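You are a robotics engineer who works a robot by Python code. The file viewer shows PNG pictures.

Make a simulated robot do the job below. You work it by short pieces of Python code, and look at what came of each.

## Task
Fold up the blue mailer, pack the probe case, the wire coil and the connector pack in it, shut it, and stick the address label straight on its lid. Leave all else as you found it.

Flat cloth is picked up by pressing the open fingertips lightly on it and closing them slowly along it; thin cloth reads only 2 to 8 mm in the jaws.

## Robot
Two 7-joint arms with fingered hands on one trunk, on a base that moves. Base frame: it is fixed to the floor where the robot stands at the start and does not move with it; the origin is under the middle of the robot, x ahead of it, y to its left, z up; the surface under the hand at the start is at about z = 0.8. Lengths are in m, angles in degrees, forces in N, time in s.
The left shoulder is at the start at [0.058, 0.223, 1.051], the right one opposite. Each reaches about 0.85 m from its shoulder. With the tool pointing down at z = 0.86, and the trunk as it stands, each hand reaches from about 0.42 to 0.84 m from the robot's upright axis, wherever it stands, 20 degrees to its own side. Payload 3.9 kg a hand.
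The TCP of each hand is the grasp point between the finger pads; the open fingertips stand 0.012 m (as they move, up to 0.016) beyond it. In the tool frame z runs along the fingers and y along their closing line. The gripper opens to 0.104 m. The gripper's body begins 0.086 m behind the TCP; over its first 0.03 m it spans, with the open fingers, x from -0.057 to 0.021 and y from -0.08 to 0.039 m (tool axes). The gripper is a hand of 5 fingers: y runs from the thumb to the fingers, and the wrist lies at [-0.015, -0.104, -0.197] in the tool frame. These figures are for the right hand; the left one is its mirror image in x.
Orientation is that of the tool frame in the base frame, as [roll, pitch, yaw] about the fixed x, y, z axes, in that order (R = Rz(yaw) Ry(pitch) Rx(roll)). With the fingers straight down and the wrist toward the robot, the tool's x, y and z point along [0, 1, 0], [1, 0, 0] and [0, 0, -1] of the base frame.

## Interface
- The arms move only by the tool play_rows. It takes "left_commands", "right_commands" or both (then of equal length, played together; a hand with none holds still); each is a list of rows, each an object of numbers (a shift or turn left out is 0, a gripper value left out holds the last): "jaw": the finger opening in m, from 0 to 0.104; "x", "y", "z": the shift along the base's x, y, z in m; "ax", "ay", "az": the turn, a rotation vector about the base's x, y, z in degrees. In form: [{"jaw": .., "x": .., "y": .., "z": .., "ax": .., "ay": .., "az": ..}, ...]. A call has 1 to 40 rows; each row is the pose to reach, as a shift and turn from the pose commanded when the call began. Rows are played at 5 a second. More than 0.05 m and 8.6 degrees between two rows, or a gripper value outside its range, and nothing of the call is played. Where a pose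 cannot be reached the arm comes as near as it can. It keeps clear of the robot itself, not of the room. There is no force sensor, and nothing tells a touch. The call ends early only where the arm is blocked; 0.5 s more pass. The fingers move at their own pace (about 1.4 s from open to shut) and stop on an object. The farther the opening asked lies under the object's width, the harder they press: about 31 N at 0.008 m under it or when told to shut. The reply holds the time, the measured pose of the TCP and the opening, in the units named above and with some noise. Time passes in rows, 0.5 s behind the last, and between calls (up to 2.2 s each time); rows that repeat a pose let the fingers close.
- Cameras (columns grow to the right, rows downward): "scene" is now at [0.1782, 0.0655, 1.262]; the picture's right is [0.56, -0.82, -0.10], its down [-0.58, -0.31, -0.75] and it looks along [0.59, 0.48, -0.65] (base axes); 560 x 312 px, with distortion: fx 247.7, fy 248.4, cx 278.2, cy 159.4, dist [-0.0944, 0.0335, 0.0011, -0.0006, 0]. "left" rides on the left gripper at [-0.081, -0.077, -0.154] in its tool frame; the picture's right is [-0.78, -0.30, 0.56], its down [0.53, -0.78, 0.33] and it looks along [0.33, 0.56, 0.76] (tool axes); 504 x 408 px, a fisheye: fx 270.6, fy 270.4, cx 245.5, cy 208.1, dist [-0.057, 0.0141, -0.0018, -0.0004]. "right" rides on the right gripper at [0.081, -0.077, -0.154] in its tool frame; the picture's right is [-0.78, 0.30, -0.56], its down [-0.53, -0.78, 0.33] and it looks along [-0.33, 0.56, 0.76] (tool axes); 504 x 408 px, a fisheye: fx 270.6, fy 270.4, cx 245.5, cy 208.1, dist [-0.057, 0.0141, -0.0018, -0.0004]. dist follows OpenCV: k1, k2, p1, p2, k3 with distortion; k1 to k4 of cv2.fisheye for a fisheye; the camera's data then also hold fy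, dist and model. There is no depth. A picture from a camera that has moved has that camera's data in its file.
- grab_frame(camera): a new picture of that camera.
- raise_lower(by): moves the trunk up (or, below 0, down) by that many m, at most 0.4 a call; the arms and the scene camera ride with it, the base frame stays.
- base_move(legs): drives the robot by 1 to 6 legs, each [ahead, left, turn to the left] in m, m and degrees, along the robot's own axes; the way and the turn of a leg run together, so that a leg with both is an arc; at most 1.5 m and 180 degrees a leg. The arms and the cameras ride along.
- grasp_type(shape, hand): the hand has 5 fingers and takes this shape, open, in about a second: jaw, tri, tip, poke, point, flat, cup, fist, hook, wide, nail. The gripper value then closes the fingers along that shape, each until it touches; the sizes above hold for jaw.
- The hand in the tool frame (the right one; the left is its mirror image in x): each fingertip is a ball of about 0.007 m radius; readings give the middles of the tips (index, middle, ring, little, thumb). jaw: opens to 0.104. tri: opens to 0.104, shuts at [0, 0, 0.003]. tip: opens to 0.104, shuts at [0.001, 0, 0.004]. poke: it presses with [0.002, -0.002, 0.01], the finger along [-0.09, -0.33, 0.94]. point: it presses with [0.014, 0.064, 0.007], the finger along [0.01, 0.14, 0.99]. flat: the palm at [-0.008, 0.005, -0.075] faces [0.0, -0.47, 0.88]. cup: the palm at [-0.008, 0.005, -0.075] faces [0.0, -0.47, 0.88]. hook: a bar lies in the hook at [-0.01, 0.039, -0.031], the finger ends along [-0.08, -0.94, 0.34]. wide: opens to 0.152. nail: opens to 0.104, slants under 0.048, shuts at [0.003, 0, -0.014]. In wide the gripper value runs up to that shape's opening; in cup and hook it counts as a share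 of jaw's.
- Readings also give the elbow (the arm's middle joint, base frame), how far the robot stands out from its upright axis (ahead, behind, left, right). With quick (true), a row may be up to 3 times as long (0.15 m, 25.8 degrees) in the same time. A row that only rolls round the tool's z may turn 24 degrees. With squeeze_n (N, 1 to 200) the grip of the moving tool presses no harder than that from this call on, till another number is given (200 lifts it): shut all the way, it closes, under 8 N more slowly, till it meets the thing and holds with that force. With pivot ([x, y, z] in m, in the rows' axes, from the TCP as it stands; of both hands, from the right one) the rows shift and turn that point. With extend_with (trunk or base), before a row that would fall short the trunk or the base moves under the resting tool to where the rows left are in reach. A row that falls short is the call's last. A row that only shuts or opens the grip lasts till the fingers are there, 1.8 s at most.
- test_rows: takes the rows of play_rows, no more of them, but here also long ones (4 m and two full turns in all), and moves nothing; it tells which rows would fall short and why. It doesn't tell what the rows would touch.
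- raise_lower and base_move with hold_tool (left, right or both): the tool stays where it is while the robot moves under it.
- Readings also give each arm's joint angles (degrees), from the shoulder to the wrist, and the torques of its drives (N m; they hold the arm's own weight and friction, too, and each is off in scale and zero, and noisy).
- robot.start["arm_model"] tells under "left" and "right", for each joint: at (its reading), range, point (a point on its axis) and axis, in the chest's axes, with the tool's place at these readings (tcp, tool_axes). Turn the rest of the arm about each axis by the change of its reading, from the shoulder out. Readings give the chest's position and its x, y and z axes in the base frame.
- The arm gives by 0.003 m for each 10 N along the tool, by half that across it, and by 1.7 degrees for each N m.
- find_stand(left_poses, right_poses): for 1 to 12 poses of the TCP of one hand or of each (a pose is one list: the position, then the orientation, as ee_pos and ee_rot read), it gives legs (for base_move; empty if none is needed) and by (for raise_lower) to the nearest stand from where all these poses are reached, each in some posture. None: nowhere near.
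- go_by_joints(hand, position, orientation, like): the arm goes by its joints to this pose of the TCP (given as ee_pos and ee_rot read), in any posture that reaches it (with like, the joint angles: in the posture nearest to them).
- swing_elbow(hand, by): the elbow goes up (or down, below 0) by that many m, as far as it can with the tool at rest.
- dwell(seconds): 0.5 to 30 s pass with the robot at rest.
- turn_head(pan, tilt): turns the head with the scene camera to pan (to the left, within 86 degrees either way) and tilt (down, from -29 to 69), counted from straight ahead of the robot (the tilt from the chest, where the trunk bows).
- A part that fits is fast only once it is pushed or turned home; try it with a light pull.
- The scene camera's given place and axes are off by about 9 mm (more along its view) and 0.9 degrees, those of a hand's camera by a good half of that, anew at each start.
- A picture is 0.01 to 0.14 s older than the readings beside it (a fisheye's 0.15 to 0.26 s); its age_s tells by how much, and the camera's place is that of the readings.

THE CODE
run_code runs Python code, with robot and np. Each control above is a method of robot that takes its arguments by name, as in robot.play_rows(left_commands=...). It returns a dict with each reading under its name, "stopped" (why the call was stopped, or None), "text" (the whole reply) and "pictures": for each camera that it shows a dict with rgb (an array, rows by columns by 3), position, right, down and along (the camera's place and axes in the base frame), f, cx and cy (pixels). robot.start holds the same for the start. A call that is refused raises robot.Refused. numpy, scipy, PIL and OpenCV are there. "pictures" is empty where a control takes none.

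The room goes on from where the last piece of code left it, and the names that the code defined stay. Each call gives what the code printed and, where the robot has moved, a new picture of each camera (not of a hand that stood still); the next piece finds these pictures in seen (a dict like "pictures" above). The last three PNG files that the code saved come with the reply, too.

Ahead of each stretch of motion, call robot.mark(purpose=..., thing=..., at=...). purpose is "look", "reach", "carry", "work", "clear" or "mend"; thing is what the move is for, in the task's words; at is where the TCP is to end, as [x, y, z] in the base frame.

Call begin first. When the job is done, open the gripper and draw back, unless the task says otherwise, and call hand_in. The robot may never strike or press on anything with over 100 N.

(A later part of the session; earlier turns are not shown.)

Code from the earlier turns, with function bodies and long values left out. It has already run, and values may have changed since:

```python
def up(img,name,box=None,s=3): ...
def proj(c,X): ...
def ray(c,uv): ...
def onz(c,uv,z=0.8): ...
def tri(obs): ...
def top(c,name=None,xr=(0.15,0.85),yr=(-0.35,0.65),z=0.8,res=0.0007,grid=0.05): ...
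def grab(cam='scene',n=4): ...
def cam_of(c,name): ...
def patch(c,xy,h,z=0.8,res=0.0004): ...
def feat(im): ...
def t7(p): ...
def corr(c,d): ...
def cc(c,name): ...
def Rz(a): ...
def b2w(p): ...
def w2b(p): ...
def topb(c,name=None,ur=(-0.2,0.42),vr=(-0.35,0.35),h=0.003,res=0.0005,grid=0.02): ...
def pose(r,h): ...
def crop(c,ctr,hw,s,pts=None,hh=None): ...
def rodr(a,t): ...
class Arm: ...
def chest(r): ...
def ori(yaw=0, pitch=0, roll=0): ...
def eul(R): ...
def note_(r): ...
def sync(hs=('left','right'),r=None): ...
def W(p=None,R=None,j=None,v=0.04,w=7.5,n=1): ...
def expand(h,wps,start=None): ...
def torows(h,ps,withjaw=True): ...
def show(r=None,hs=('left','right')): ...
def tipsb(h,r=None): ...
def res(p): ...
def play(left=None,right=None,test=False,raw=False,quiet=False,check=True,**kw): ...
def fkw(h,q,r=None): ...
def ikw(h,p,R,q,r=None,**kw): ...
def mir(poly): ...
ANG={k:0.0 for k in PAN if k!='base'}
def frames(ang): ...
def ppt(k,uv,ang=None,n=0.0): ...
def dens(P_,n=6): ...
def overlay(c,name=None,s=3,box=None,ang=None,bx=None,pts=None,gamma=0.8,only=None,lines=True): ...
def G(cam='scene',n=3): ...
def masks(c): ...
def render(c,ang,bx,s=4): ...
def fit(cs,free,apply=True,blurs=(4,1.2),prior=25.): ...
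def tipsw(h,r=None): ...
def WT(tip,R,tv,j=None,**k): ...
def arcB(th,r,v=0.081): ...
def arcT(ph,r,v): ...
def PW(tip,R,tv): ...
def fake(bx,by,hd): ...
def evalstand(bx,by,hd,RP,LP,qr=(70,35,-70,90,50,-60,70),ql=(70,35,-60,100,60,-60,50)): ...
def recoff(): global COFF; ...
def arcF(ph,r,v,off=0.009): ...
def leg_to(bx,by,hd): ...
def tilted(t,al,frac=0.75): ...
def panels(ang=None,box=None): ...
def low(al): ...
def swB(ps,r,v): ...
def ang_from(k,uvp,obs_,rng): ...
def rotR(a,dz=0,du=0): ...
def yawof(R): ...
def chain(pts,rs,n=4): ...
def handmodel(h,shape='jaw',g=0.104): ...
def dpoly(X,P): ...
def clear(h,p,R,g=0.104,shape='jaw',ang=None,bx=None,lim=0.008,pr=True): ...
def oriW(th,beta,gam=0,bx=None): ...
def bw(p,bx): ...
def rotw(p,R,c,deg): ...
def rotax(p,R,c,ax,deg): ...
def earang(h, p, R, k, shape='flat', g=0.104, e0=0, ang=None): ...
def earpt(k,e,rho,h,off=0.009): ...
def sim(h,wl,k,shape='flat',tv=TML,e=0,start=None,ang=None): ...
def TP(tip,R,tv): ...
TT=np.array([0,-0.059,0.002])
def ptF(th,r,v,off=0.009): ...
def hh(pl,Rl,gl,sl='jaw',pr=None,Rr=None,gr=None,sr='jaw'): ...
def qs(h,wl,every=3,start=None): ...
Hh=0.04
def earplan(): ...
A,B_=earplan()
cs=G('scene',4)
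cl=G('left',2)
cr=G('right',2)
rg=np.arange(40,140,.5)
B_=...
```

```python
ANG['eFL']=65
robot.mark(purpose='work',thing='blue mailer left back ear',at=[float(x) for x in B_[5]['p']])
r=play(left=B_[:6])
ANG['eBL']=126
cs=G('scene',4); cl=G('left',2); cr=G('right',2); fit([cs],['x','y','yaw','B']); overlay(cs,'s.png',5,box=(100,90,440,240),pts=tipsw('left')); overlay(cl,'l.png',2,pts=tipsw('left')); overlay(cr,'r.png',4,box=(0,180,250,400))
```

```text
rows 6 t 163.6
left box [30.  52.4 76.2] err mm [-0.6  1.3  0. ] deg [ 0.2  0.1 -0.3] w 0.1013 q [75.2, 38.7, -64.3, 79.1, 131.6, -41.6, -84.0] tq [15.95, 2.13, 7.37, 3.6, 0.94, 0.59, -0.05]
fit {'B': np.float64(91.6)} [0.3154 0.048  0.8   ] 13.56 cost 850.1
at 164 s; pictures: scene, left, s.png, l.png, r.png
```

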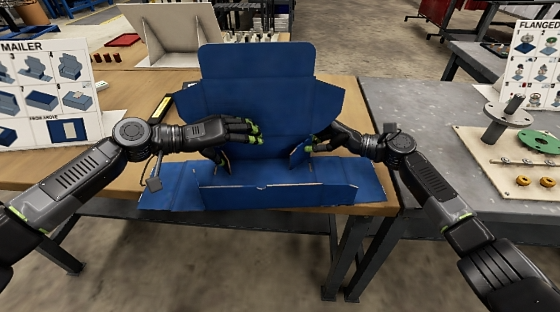

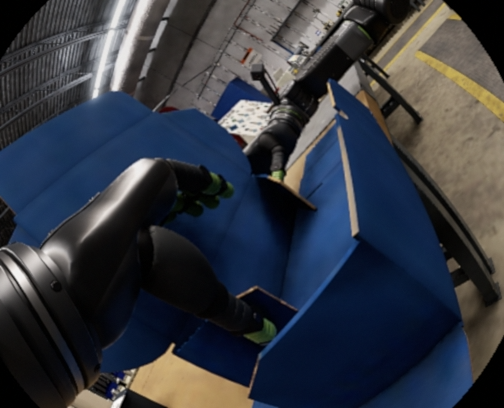

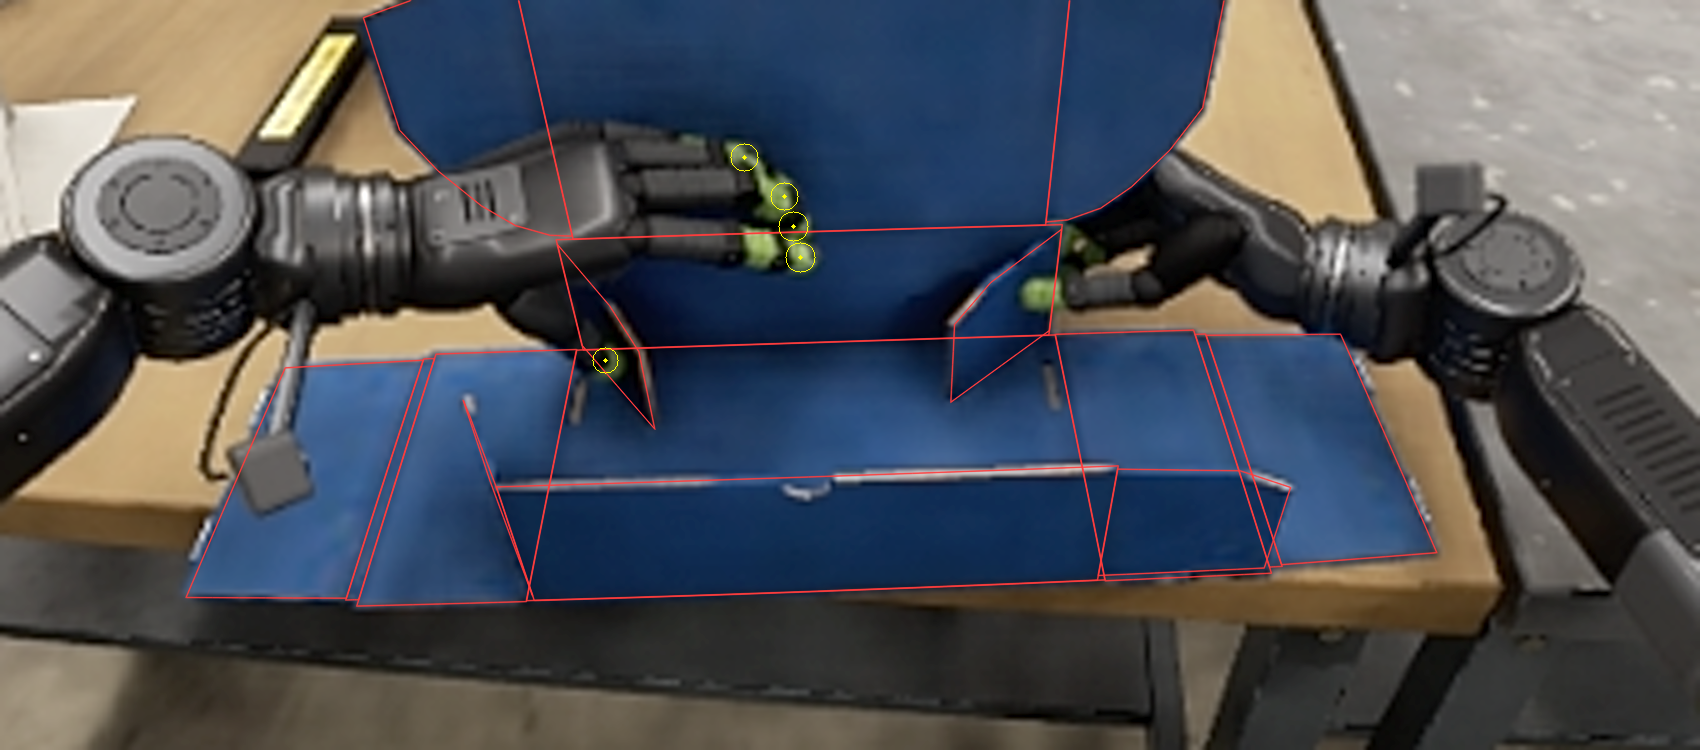

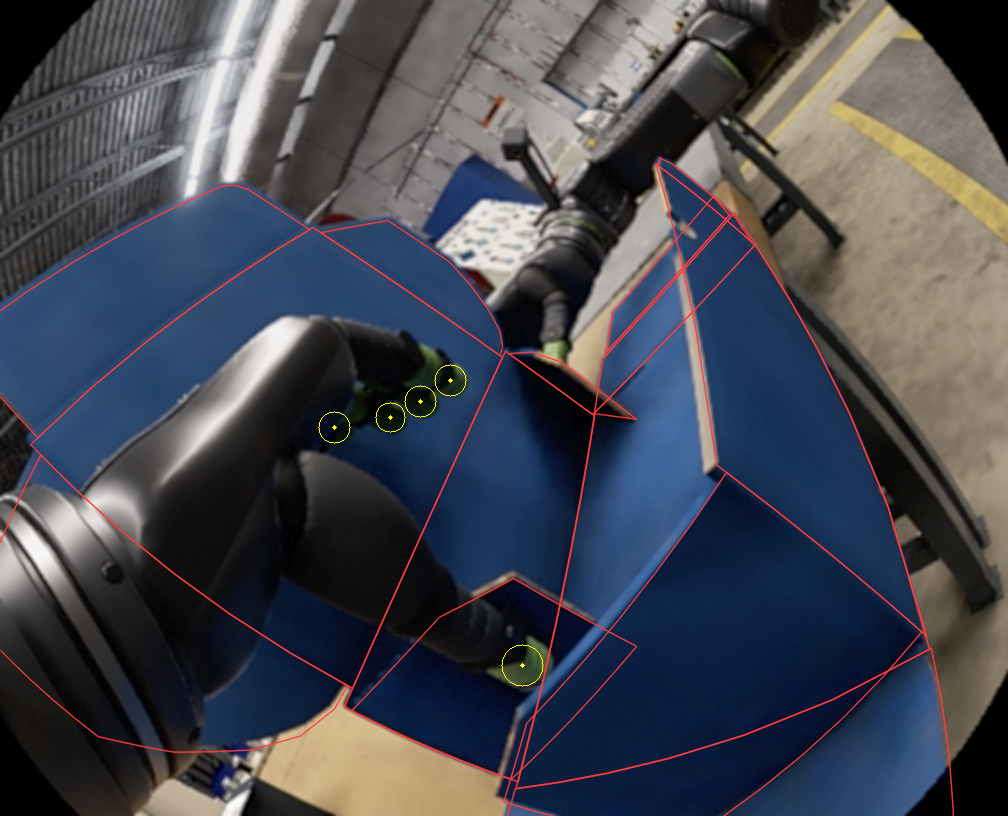

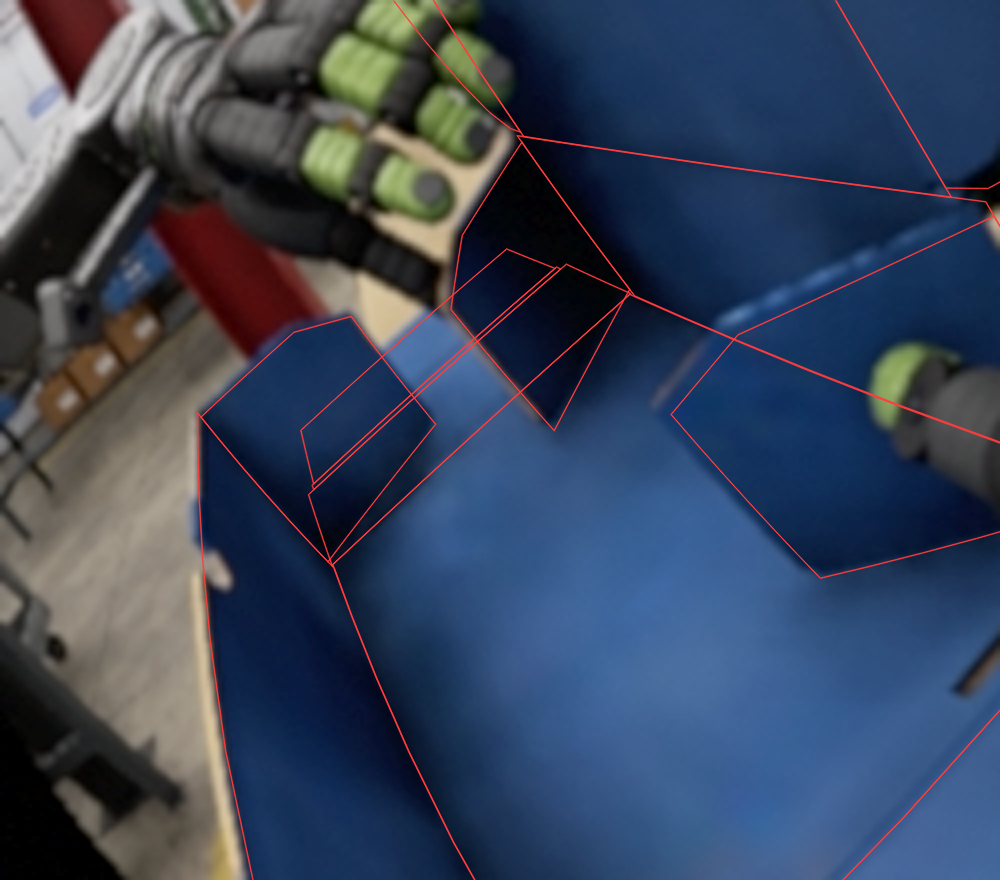

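```python
wl=[WT([0.019,0.128,Hh],ori(-87,36,20),TT,v=0.02),WT([0.012,0.165,Hh],ori(-85,35,16),TT,v=0.025),WT([-0.005,0.185,Hh],ori(-80,35,12),TT),WT([-0.035,0.178,Hh],ori(-74,34,8),TT)]
sim('left',wl,'eFL','jaw',TT,e=65,ang={'eBL':86})
robot.mark(purpose='reach',thing='blue mailer left front ear',at=[float(x) for x in wl[-1]['p']])
r=play(left=wl)
ANG['eBL']=86
cs=G('scene',4); cl=G('left',2); cr=G('right',2); fit([cs],['x','y','yaw','B']); overlay(cs,'s.png',5,box=(100,90,440,240),pts=tipsw('left')); overlay(cl,'l.png',2,pts=tipsw('left')); overlay(cr,'r.png',4,box=(0,180,250,400))
```

```text
0 [0.026 0.113 0.04 ] 65.0   thumb-eBL:-6
1 [0.019 0.128 0.04 ] 65.0   thumb-eBL:-9
2 [0.015 0.147 0.04 ] 65.0   thumb-eFL:3 thumb-eBL:7
3 [0.012 0.165 0.04 ] 65.0   
4 [-0.005  0.185  0.04 ] 65.0   
5 [-0.035  0.178  0.04 ] 65.0   
rows 6 t 165.4
left box [-21.3 132.8  74.4] err mm [ 0.8  0.8 -0.2] deg [-0.1 -0.   0.1] w 0.0994 q [73.2, 54.6, -65.1, 92.2, 132.0, -39.9, -69.3] tq [14.26, 3.8, 7.14, 2.07, 0.74, 0.44, -0.07]
fit {'B': np.float64(90.4)} [0.314  0.0486 0.8   ] 13.41 cost 749.1
at 165 s; pictures: scene, left, s.png, l.png, r.png
```

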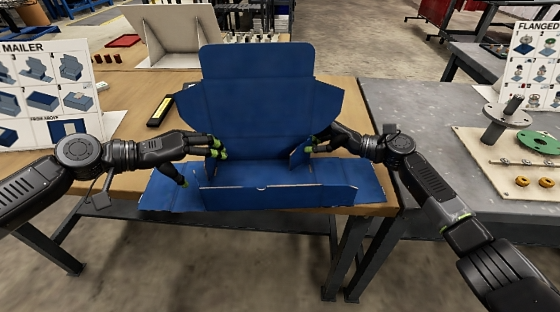

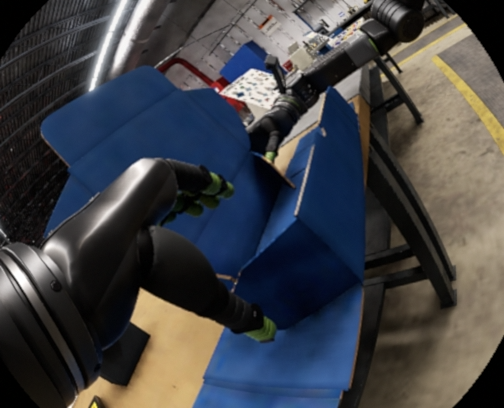

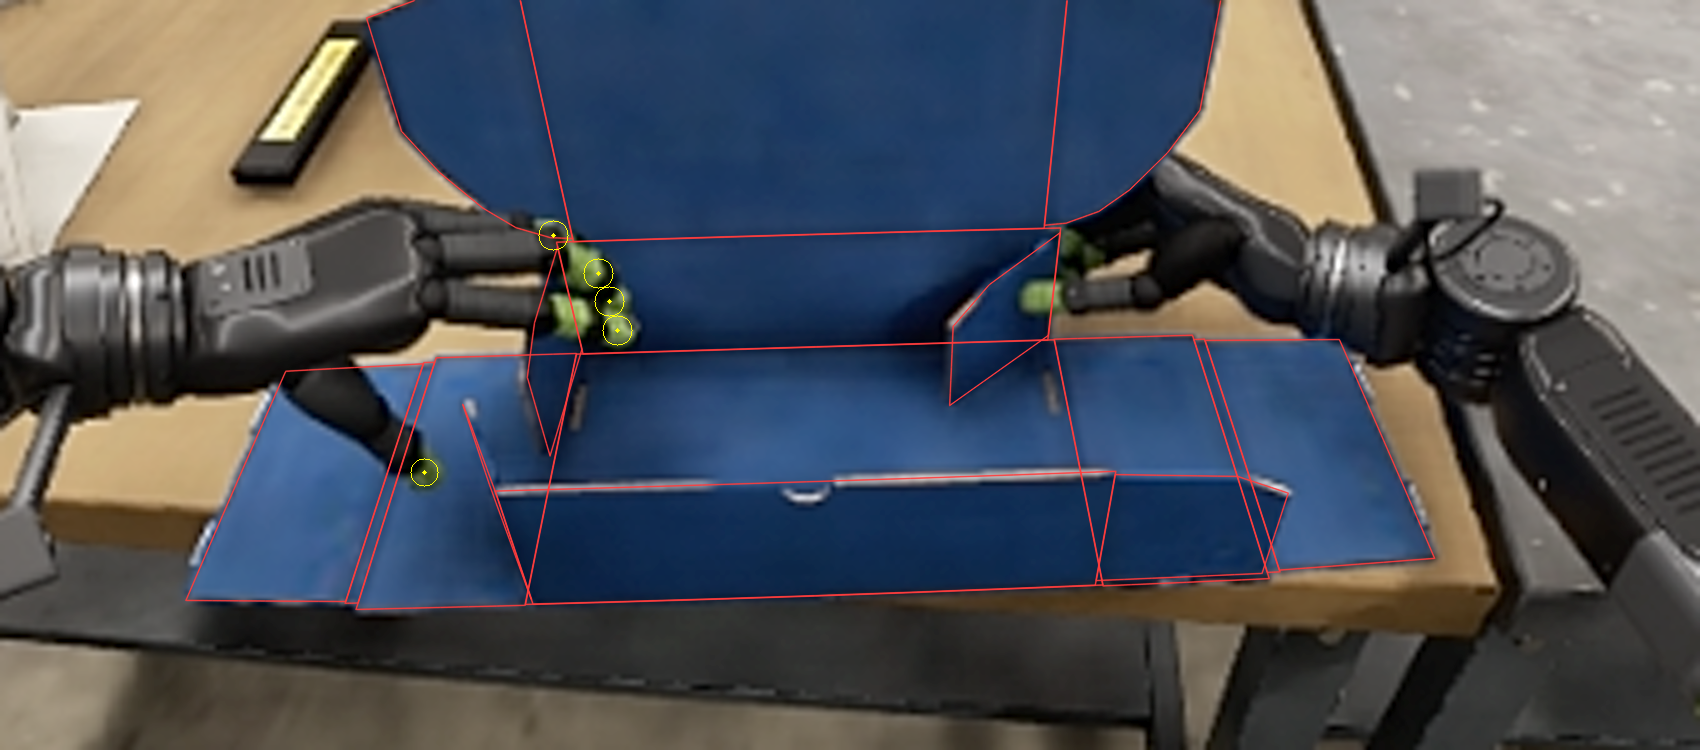

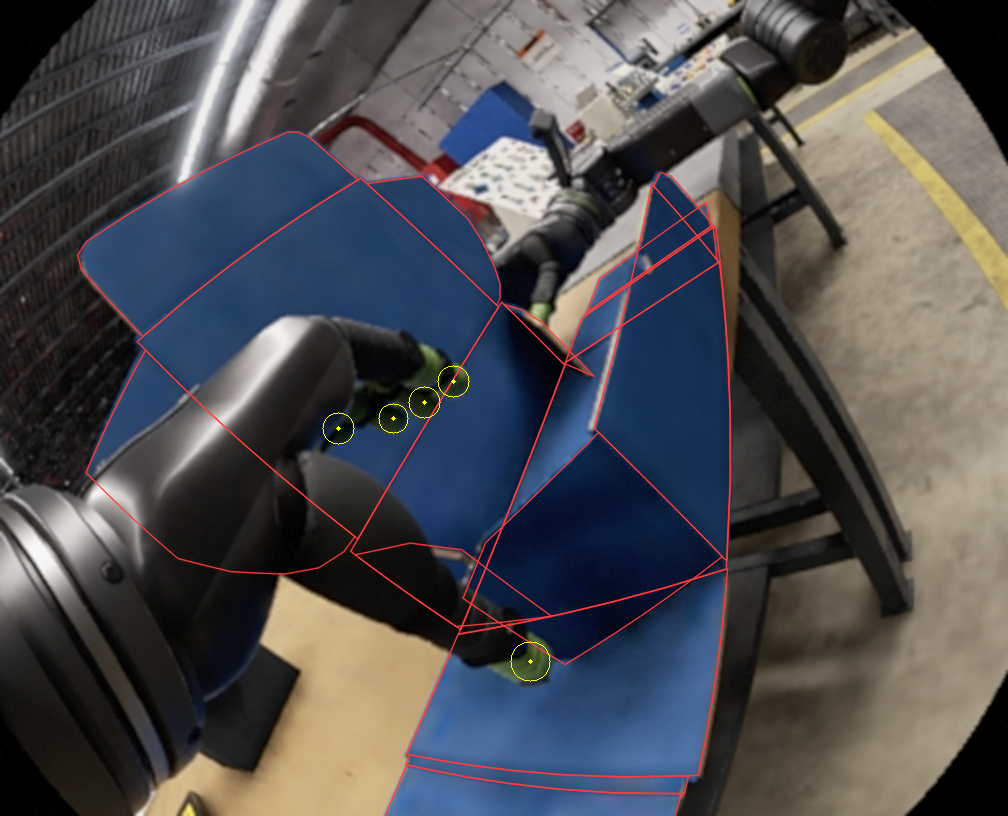

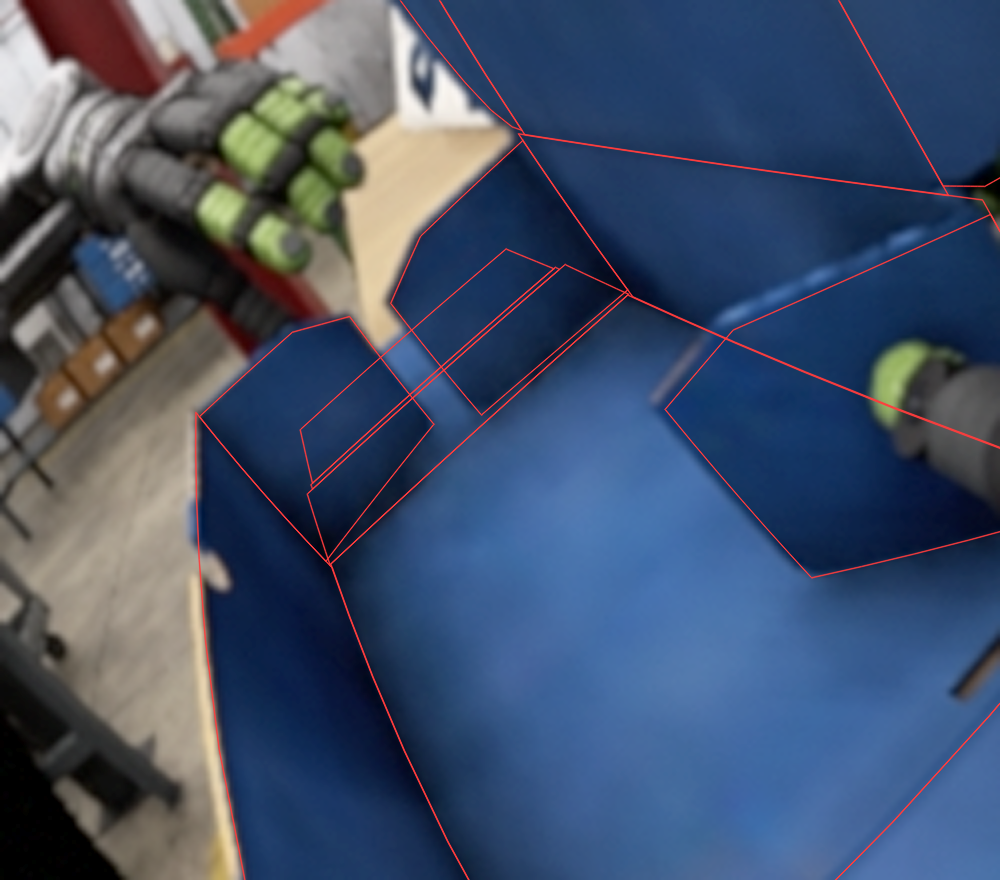

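```python
ANG['eBL']=84
A=[WT(earpt('eFL',e,0.058,Hh),ori(y,35,ro),TT) for e,y,ro in ((66,-74,8),(84,-77,8),(101,-80,8),(117,-83,8),(130,-85,8))]+[W(n=4)]
UF=-0.056
A2=[WT([-0.024,0.135,Hh],ori(-82,36,8),TT,v=0.02),WT([-0.03,0.22,Hh],ori(-78,45,4),TT,v=0.045),WT([-0.048,0.305,0.03],ori(-76,55),TT,v=0.045),WT([UF,0.325,-0.008],ori(-75,60),TT),WT([UF,0.31,-0.028],ori(-75,60),TT)]
sim('left',A+A2,'eFL','jaw',TT,e=65); qs('left',A+A2)
robot.mark(purpose='work',thing='blue mailer left front ear',at=[float(x) for x in A[4]['p']])
r=play(left=A+A2)
ANG['eFL']=85
cs=G('scene',4); cl=G('left',2); cr=G('right',2); fit([cs],['x','y','yaw','B']); overlay(cs,'s.png',5,box=(80,90,420,250),pts=tipsw('left')); overlay(cl,'l.png',2,pts=tipsw('left')); overlay(cr,'r.png',4,box=(0,180,250,400))
```

```text
0 [-0.032  0.159  0.04 ] 65.0   thumb-eFL:0
1 [-0.025  0.143  0.04 ] 83.0   thumb-eFL:0
2 [-0.023  0.125  0.04 ] 100.0   thumb-eFL:0
3 [-0.026  0.109  0.04 ] 116.0   thumb-eFL:0
4 [-0.031  0.097  0.04 ] 129.0   thumb-eFL:0
5 [-0.031  0.097  0.04 ] 129.0   thumb-eFL:0
6 [-0.031  0.097  0.04 ] 129.0   thumb-eFL:0
7 [-0.031  0.097  0.04 ] 129.0   thumb-eFL:0
8 [-0.031  0.097  0.04 ] 129.0   thumb-eFL:0
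9 [-0.028  0.116  0.04 ] 129.0   
10 [-0.024  0.135  0.04 ] 129.0   
11 [-0.026  0.163  0.04 ] 129.0   
12 [-0.028  0.192  0.04 ] 129.0   
13 [-0.03  0.22  0.04] 129.0   
14 [-0.036  0.248  0.037] 129.0   
15 [-0.042  0.277  0.033] 129.0   
16 [-0.048  0.305  0.03 ] 129.0   
17 [-0.052  0.315  0.011] 129.0   
18 [-0.056  0.325 -0.008] 129.0   
19 [-0.056  0.31  -0.028] 129.0   
0 [ 57.  44. -39.  92. 111. -51. -57.] 0.0
3 [ 59.  34. -37.  87. 108. -61. -60.] 0.0
6 [ 59.  33. -38.  87. 108. -61. -60.] 0.0
9 [ 58.  34. -36.  86. 109. -62. -61.] 0.0
12 [ 51.  37. -22.  81. 116. -70. -68.] 0.0
15 [ 47.  38.  -9.  69. 125. -84. -76.] 0.0
18 [ 45.  33.   4.  54. 123. -98. -84.] 0.0
19 [ 43.  32.   3.  54. 123. -96. -86.] 0.0
rows 20 t 169.8
left box [-48.8 283.8  24.5] err mm [0.  0.6 0.4] deg [-0.1 -0.1 -0.1] w 0.0973 q [45.5, 42.6, -20.0, 53.9, 143.5, -88.5, -94.5] tq [13.23, 8.91, 3.85, 4.22, 1.03, -0.17, -0.03]
fit {'B': np.float64(90.1)} [0.3125 0.0468 0.8   ] 14.47 cost 810.3
at 174 s; pictures: scene, left, s.png, l.png, r.png
```

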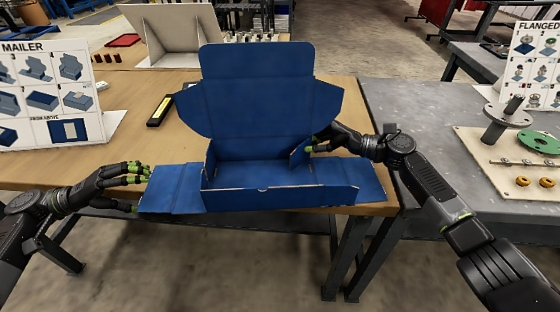

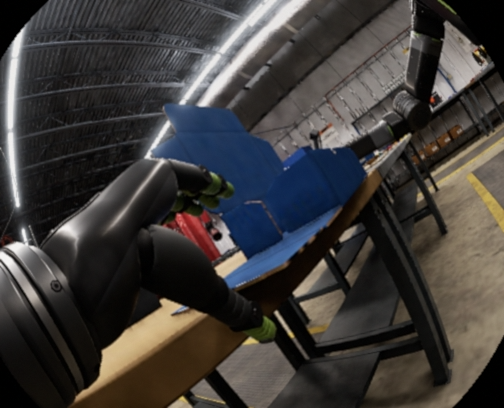

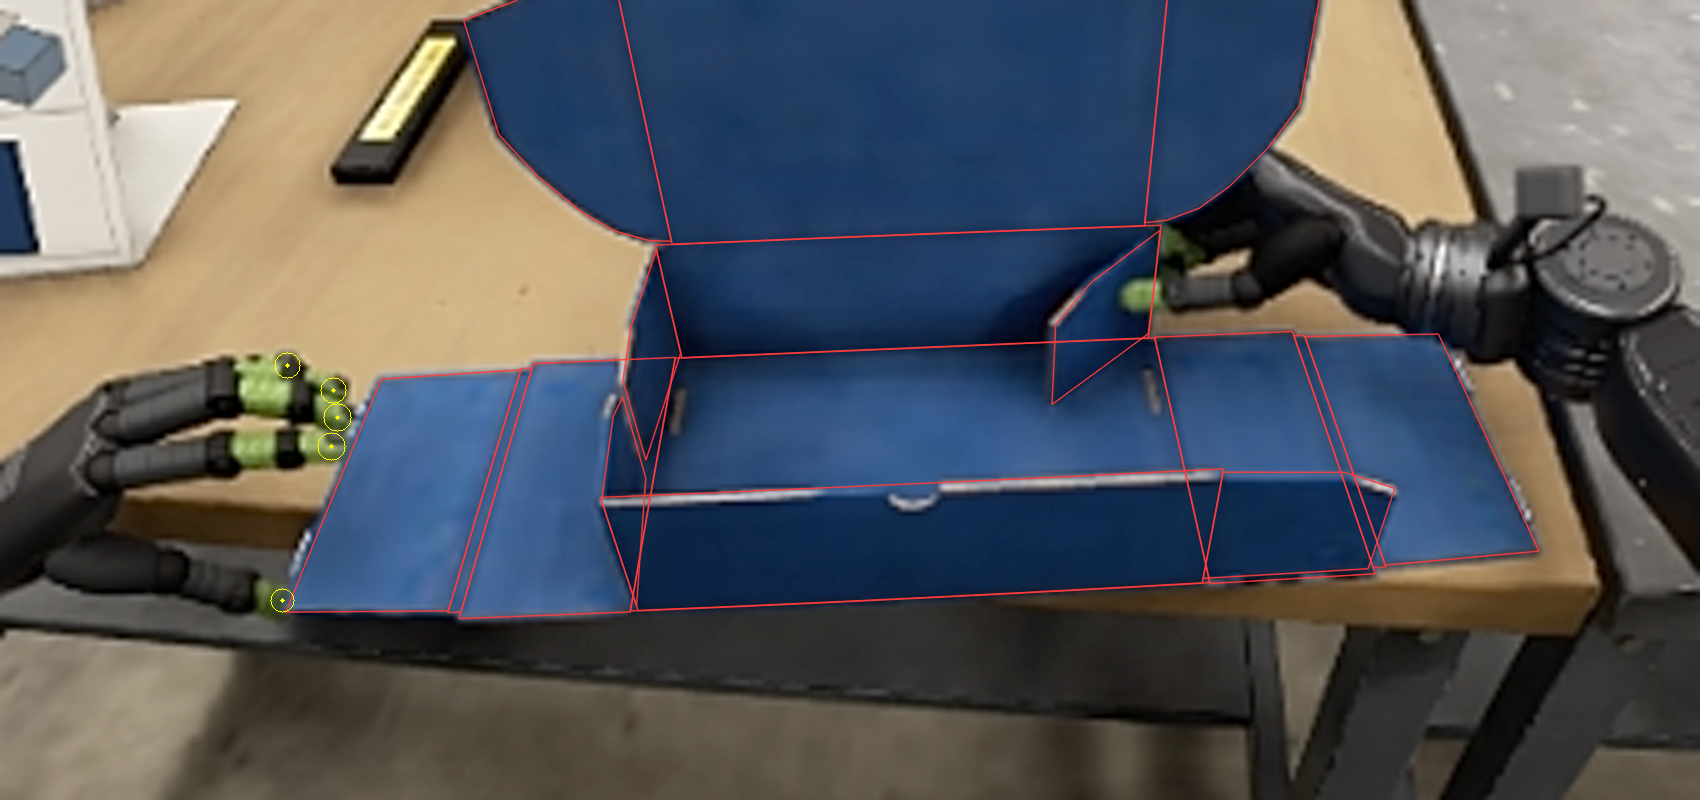

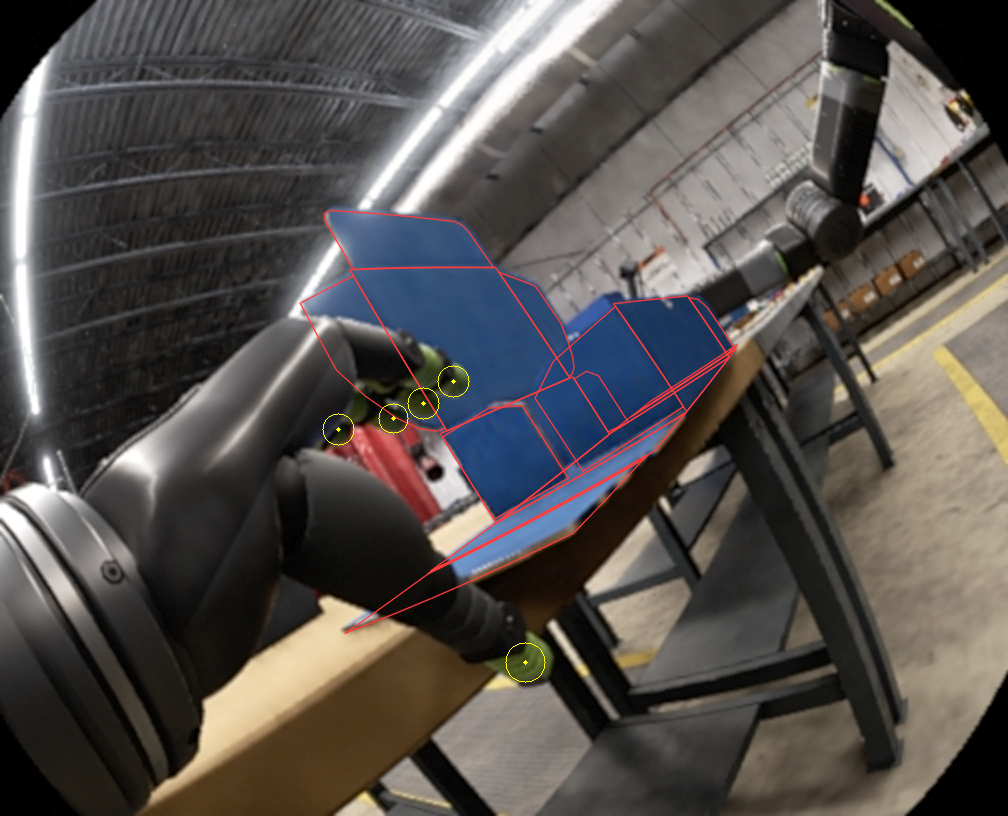

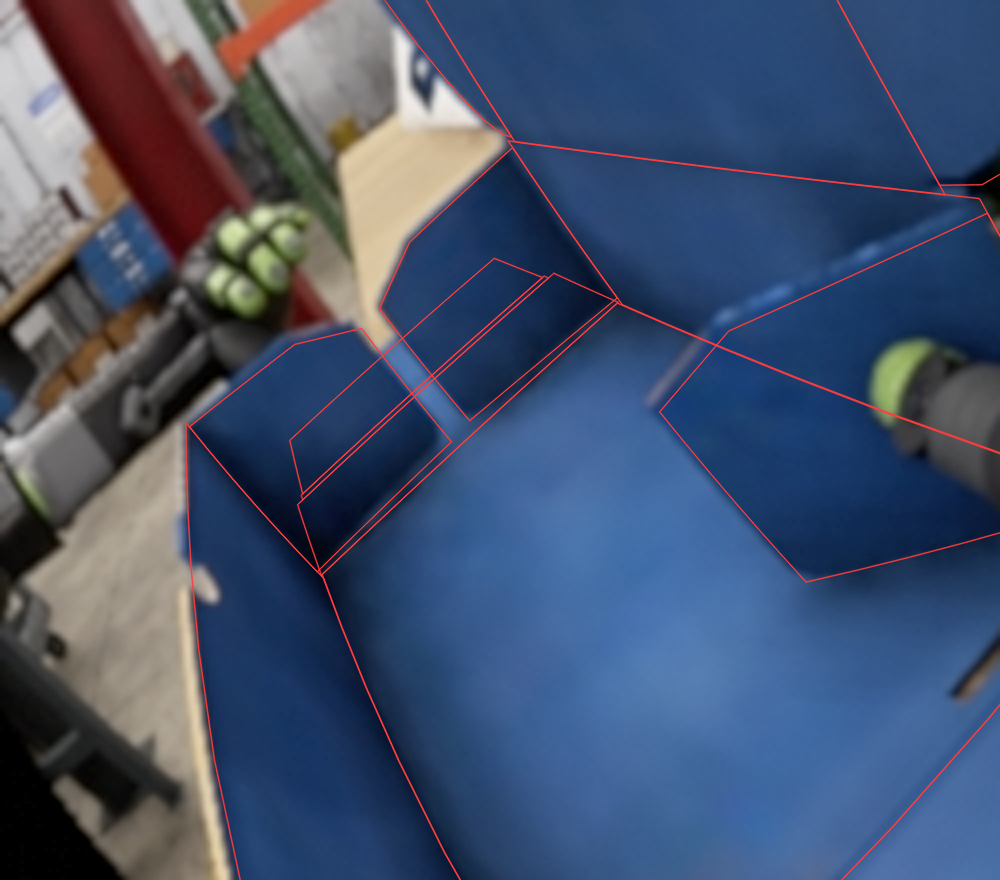

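```python
ANG['eFL']=81
def flapP(psi,L,u,sv=1,off=0.009):
    a=np.radians(psi); return np.array([u,sv*(0.131+L*np.cos(a)+off*np.sin(a)),0.0012+L*np.sin(a)-off*np.cos(a)])
def rollP(chi,d,u,sv=1,off=0.009):
    a=np.radians(chi); return np.array([u,sv*(0.128-d*np.sin(a)+off*np.cos(a)),0.079+d*np.cos(a)+off*np.sin(a)])
UF=-0.042
wl=[WT([-0.048,0.285,-0.03],ori(-76,60),TT,v=0.025),WT([UF,0.266,-0.026],ori(-78,60),TT,v=0.025),WT([UF,0.265,-0.012],ori(-78,60),TT)]
wl+=[WT(flapP(ps,L,UF),ori(y,pi),TT) for ps,L,y,pi in ((6,0.134,-78,59),(16,0.134,-79,57),(27,0.133,-80,54),(38,0.133,-81,51),(49,0.132,-82,48),(60,0.132,-83,45),(70,0.131,-84,42),(80,0.131,-85,40),(90,0.131,-85,38),(100,0.130,-85,36))]
for i,(p,R,j) in enumerate(expand('left',wl)):
    print(i,w2b(p+R@TT).round(3),end=''); print([o for o in clear('left',p,R,j,pr=False,lim=0.012) if o[1] not in('iL','oL','sL')])
robot.mark(purpose='work',thing='blue mailer left side flap',at=[float(x) for x in wl[-1]['p']])
r=play(left=wl)
ANG.update(oL=90,sL=12,iL=12)
cs=G('scene',4); cl=G('left',2); cr=G('right',2); fit([cs],['x','y','yaw','B','rol']); overlay(cs,'s.png',5,box=(80,60,420,250),pts=tipsw('left')); overlay(cl,'l.png',2,pts=tipsw('left')); overlay(cr,'r.png',4,box=(0,150,250,400))
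```

```text
0 [-0.048  0.299 -0.029][]
1 [-0.048  0.285 -0.03 ][]
2 [-0.042  0.266 -0.026][]
3 [-0.042  0.265 -0.012][]
4 [-0.042  0.265  0.006][]
5 [-0.042  0.262  0.029][]
6 [-0.042  0.254  0.054][]
7 [-0.042  0.241  0.076][]
8 [-0.042  0.224  0.095][]
9 [-0.042  0.205  0.111][]
10 [-0.042  0.184  0.121][]
11 [-0.042  0.163  0.129][]
12 [-0.042  0.14   0.132][]
13 [-0.042  0.117  0.131][]
rows 14 t 178.8
left box [-36.4  72.1 167.2] err mm [1.5 1.2 0.1] deg [ 0.  -0.1 -0.2] w 0.0993 q [71.1, 36.5, -39.6, 85.4, 117.9, -68.3, -51.5] tq [15.39, 2.41, 6.06, 3.61, 0.99, 0.99, -0.13]
fit {'B': np.float64(87.9), 'rol': np.float64(0.7)} [0.3152 0.0478 0.8   ] 13.67 cost 641.8
at 179 s; pictures: scene, left, s.png, l.png, r.png
```

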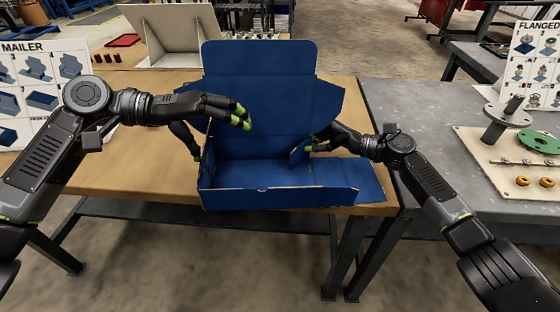

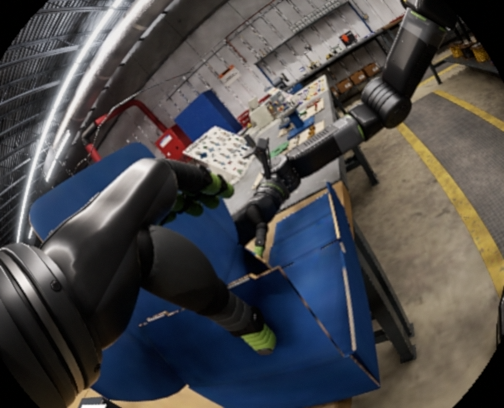

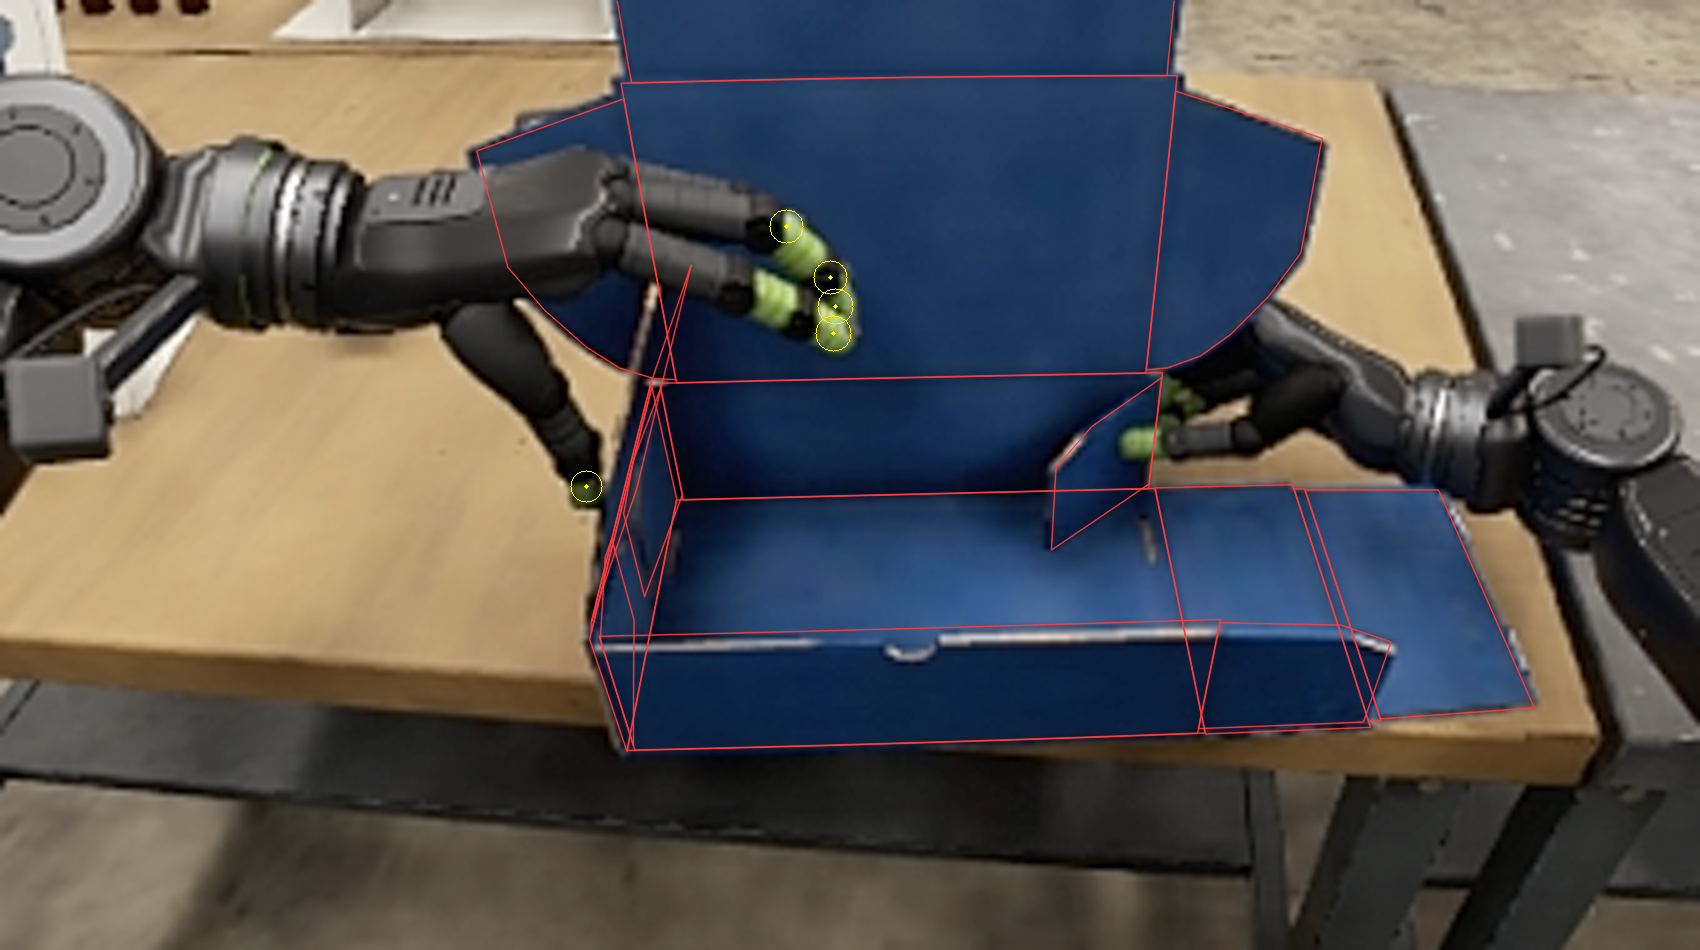

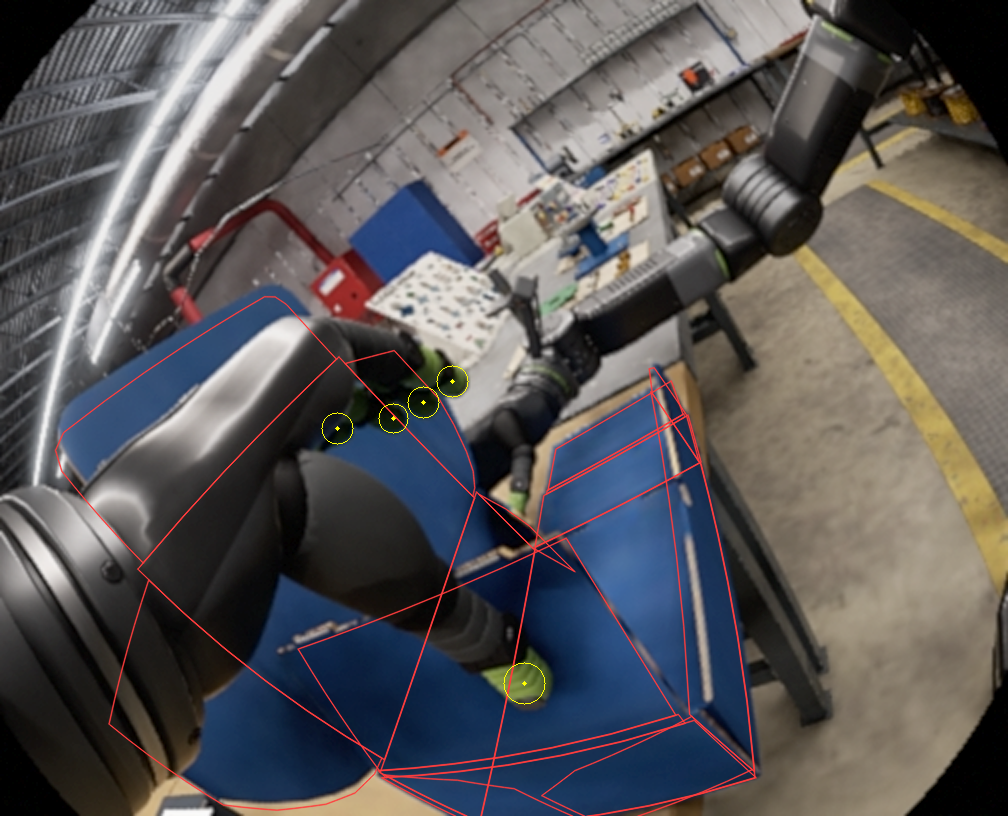

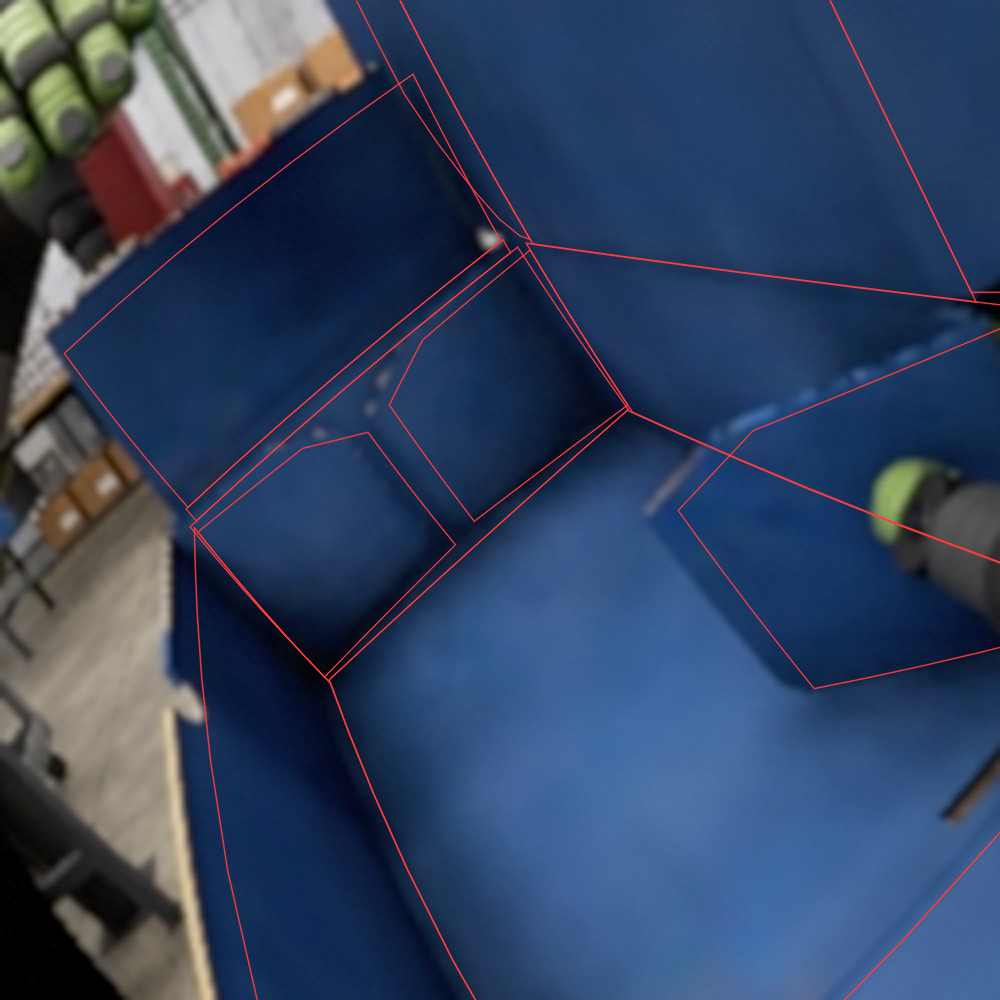

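```python
ANG['rol']=0
print(ang_from('F',(-159,-127.5),[(cs,(80+1216/5-.4,60+632/5-.4))],np.arange(60,100,.5)),ang_from('F',(-159,127.5),[(cs,(80+597/5-.4,60+648/5-.4))],np.arange(60,100,.5)))
wl=[WT(rollP(ch,0.054,UF),ori(-85,pi),TT) for ch,pi in ((38,35),(54,34),(70,33),(86,32),(102,31),(116,30))]
robot.mark(purpose='work',thing='blue mailer left side flap',at=[float(x) for x in wl[-1]['p']])
r=play(left=wl)
ANG.update(oL=88,sL=58,iL=58,F=88,eFL=88,eBL=88)
cs=G('scene',4); cl=G('left',2); cr=G('right',2); fit([cs],['x','y','yaw','B']); overlay(cs,'s.png',5,box=(80,60,420,250),pts=tipsw('left')); overlay(cl,'l.png',2,pts=tipsw('left')); overlay(cr,'r.png',4,box=(0,150,250,400),lines=False,gamma=0.55)
```

```text
(np.float64(1.1175372795936536), np.float64(85.5)) (np.float64(0.3742028463530435), np.float64(87.5))
rows 6 t 180.6
left box [-38.2  25.2  96.1] err mm [-0.6 -0.4  1.5] deg [ 0.1 -0.2 -0.1] w 0.0989 q [69.5, 31.6, -46.8, 84.2, 110.6, -64.4, -52.6] tq [14.1, 3.08, 5.19, 2.4, 0.37, 0.43, -0.12]
fit {'B': np.float64(88.9)} [0.3091 0.0436 0.8   ] 15.51 cost 796.5
at 181 s; pictures: scene, left, s.png, l.png, r.png
```

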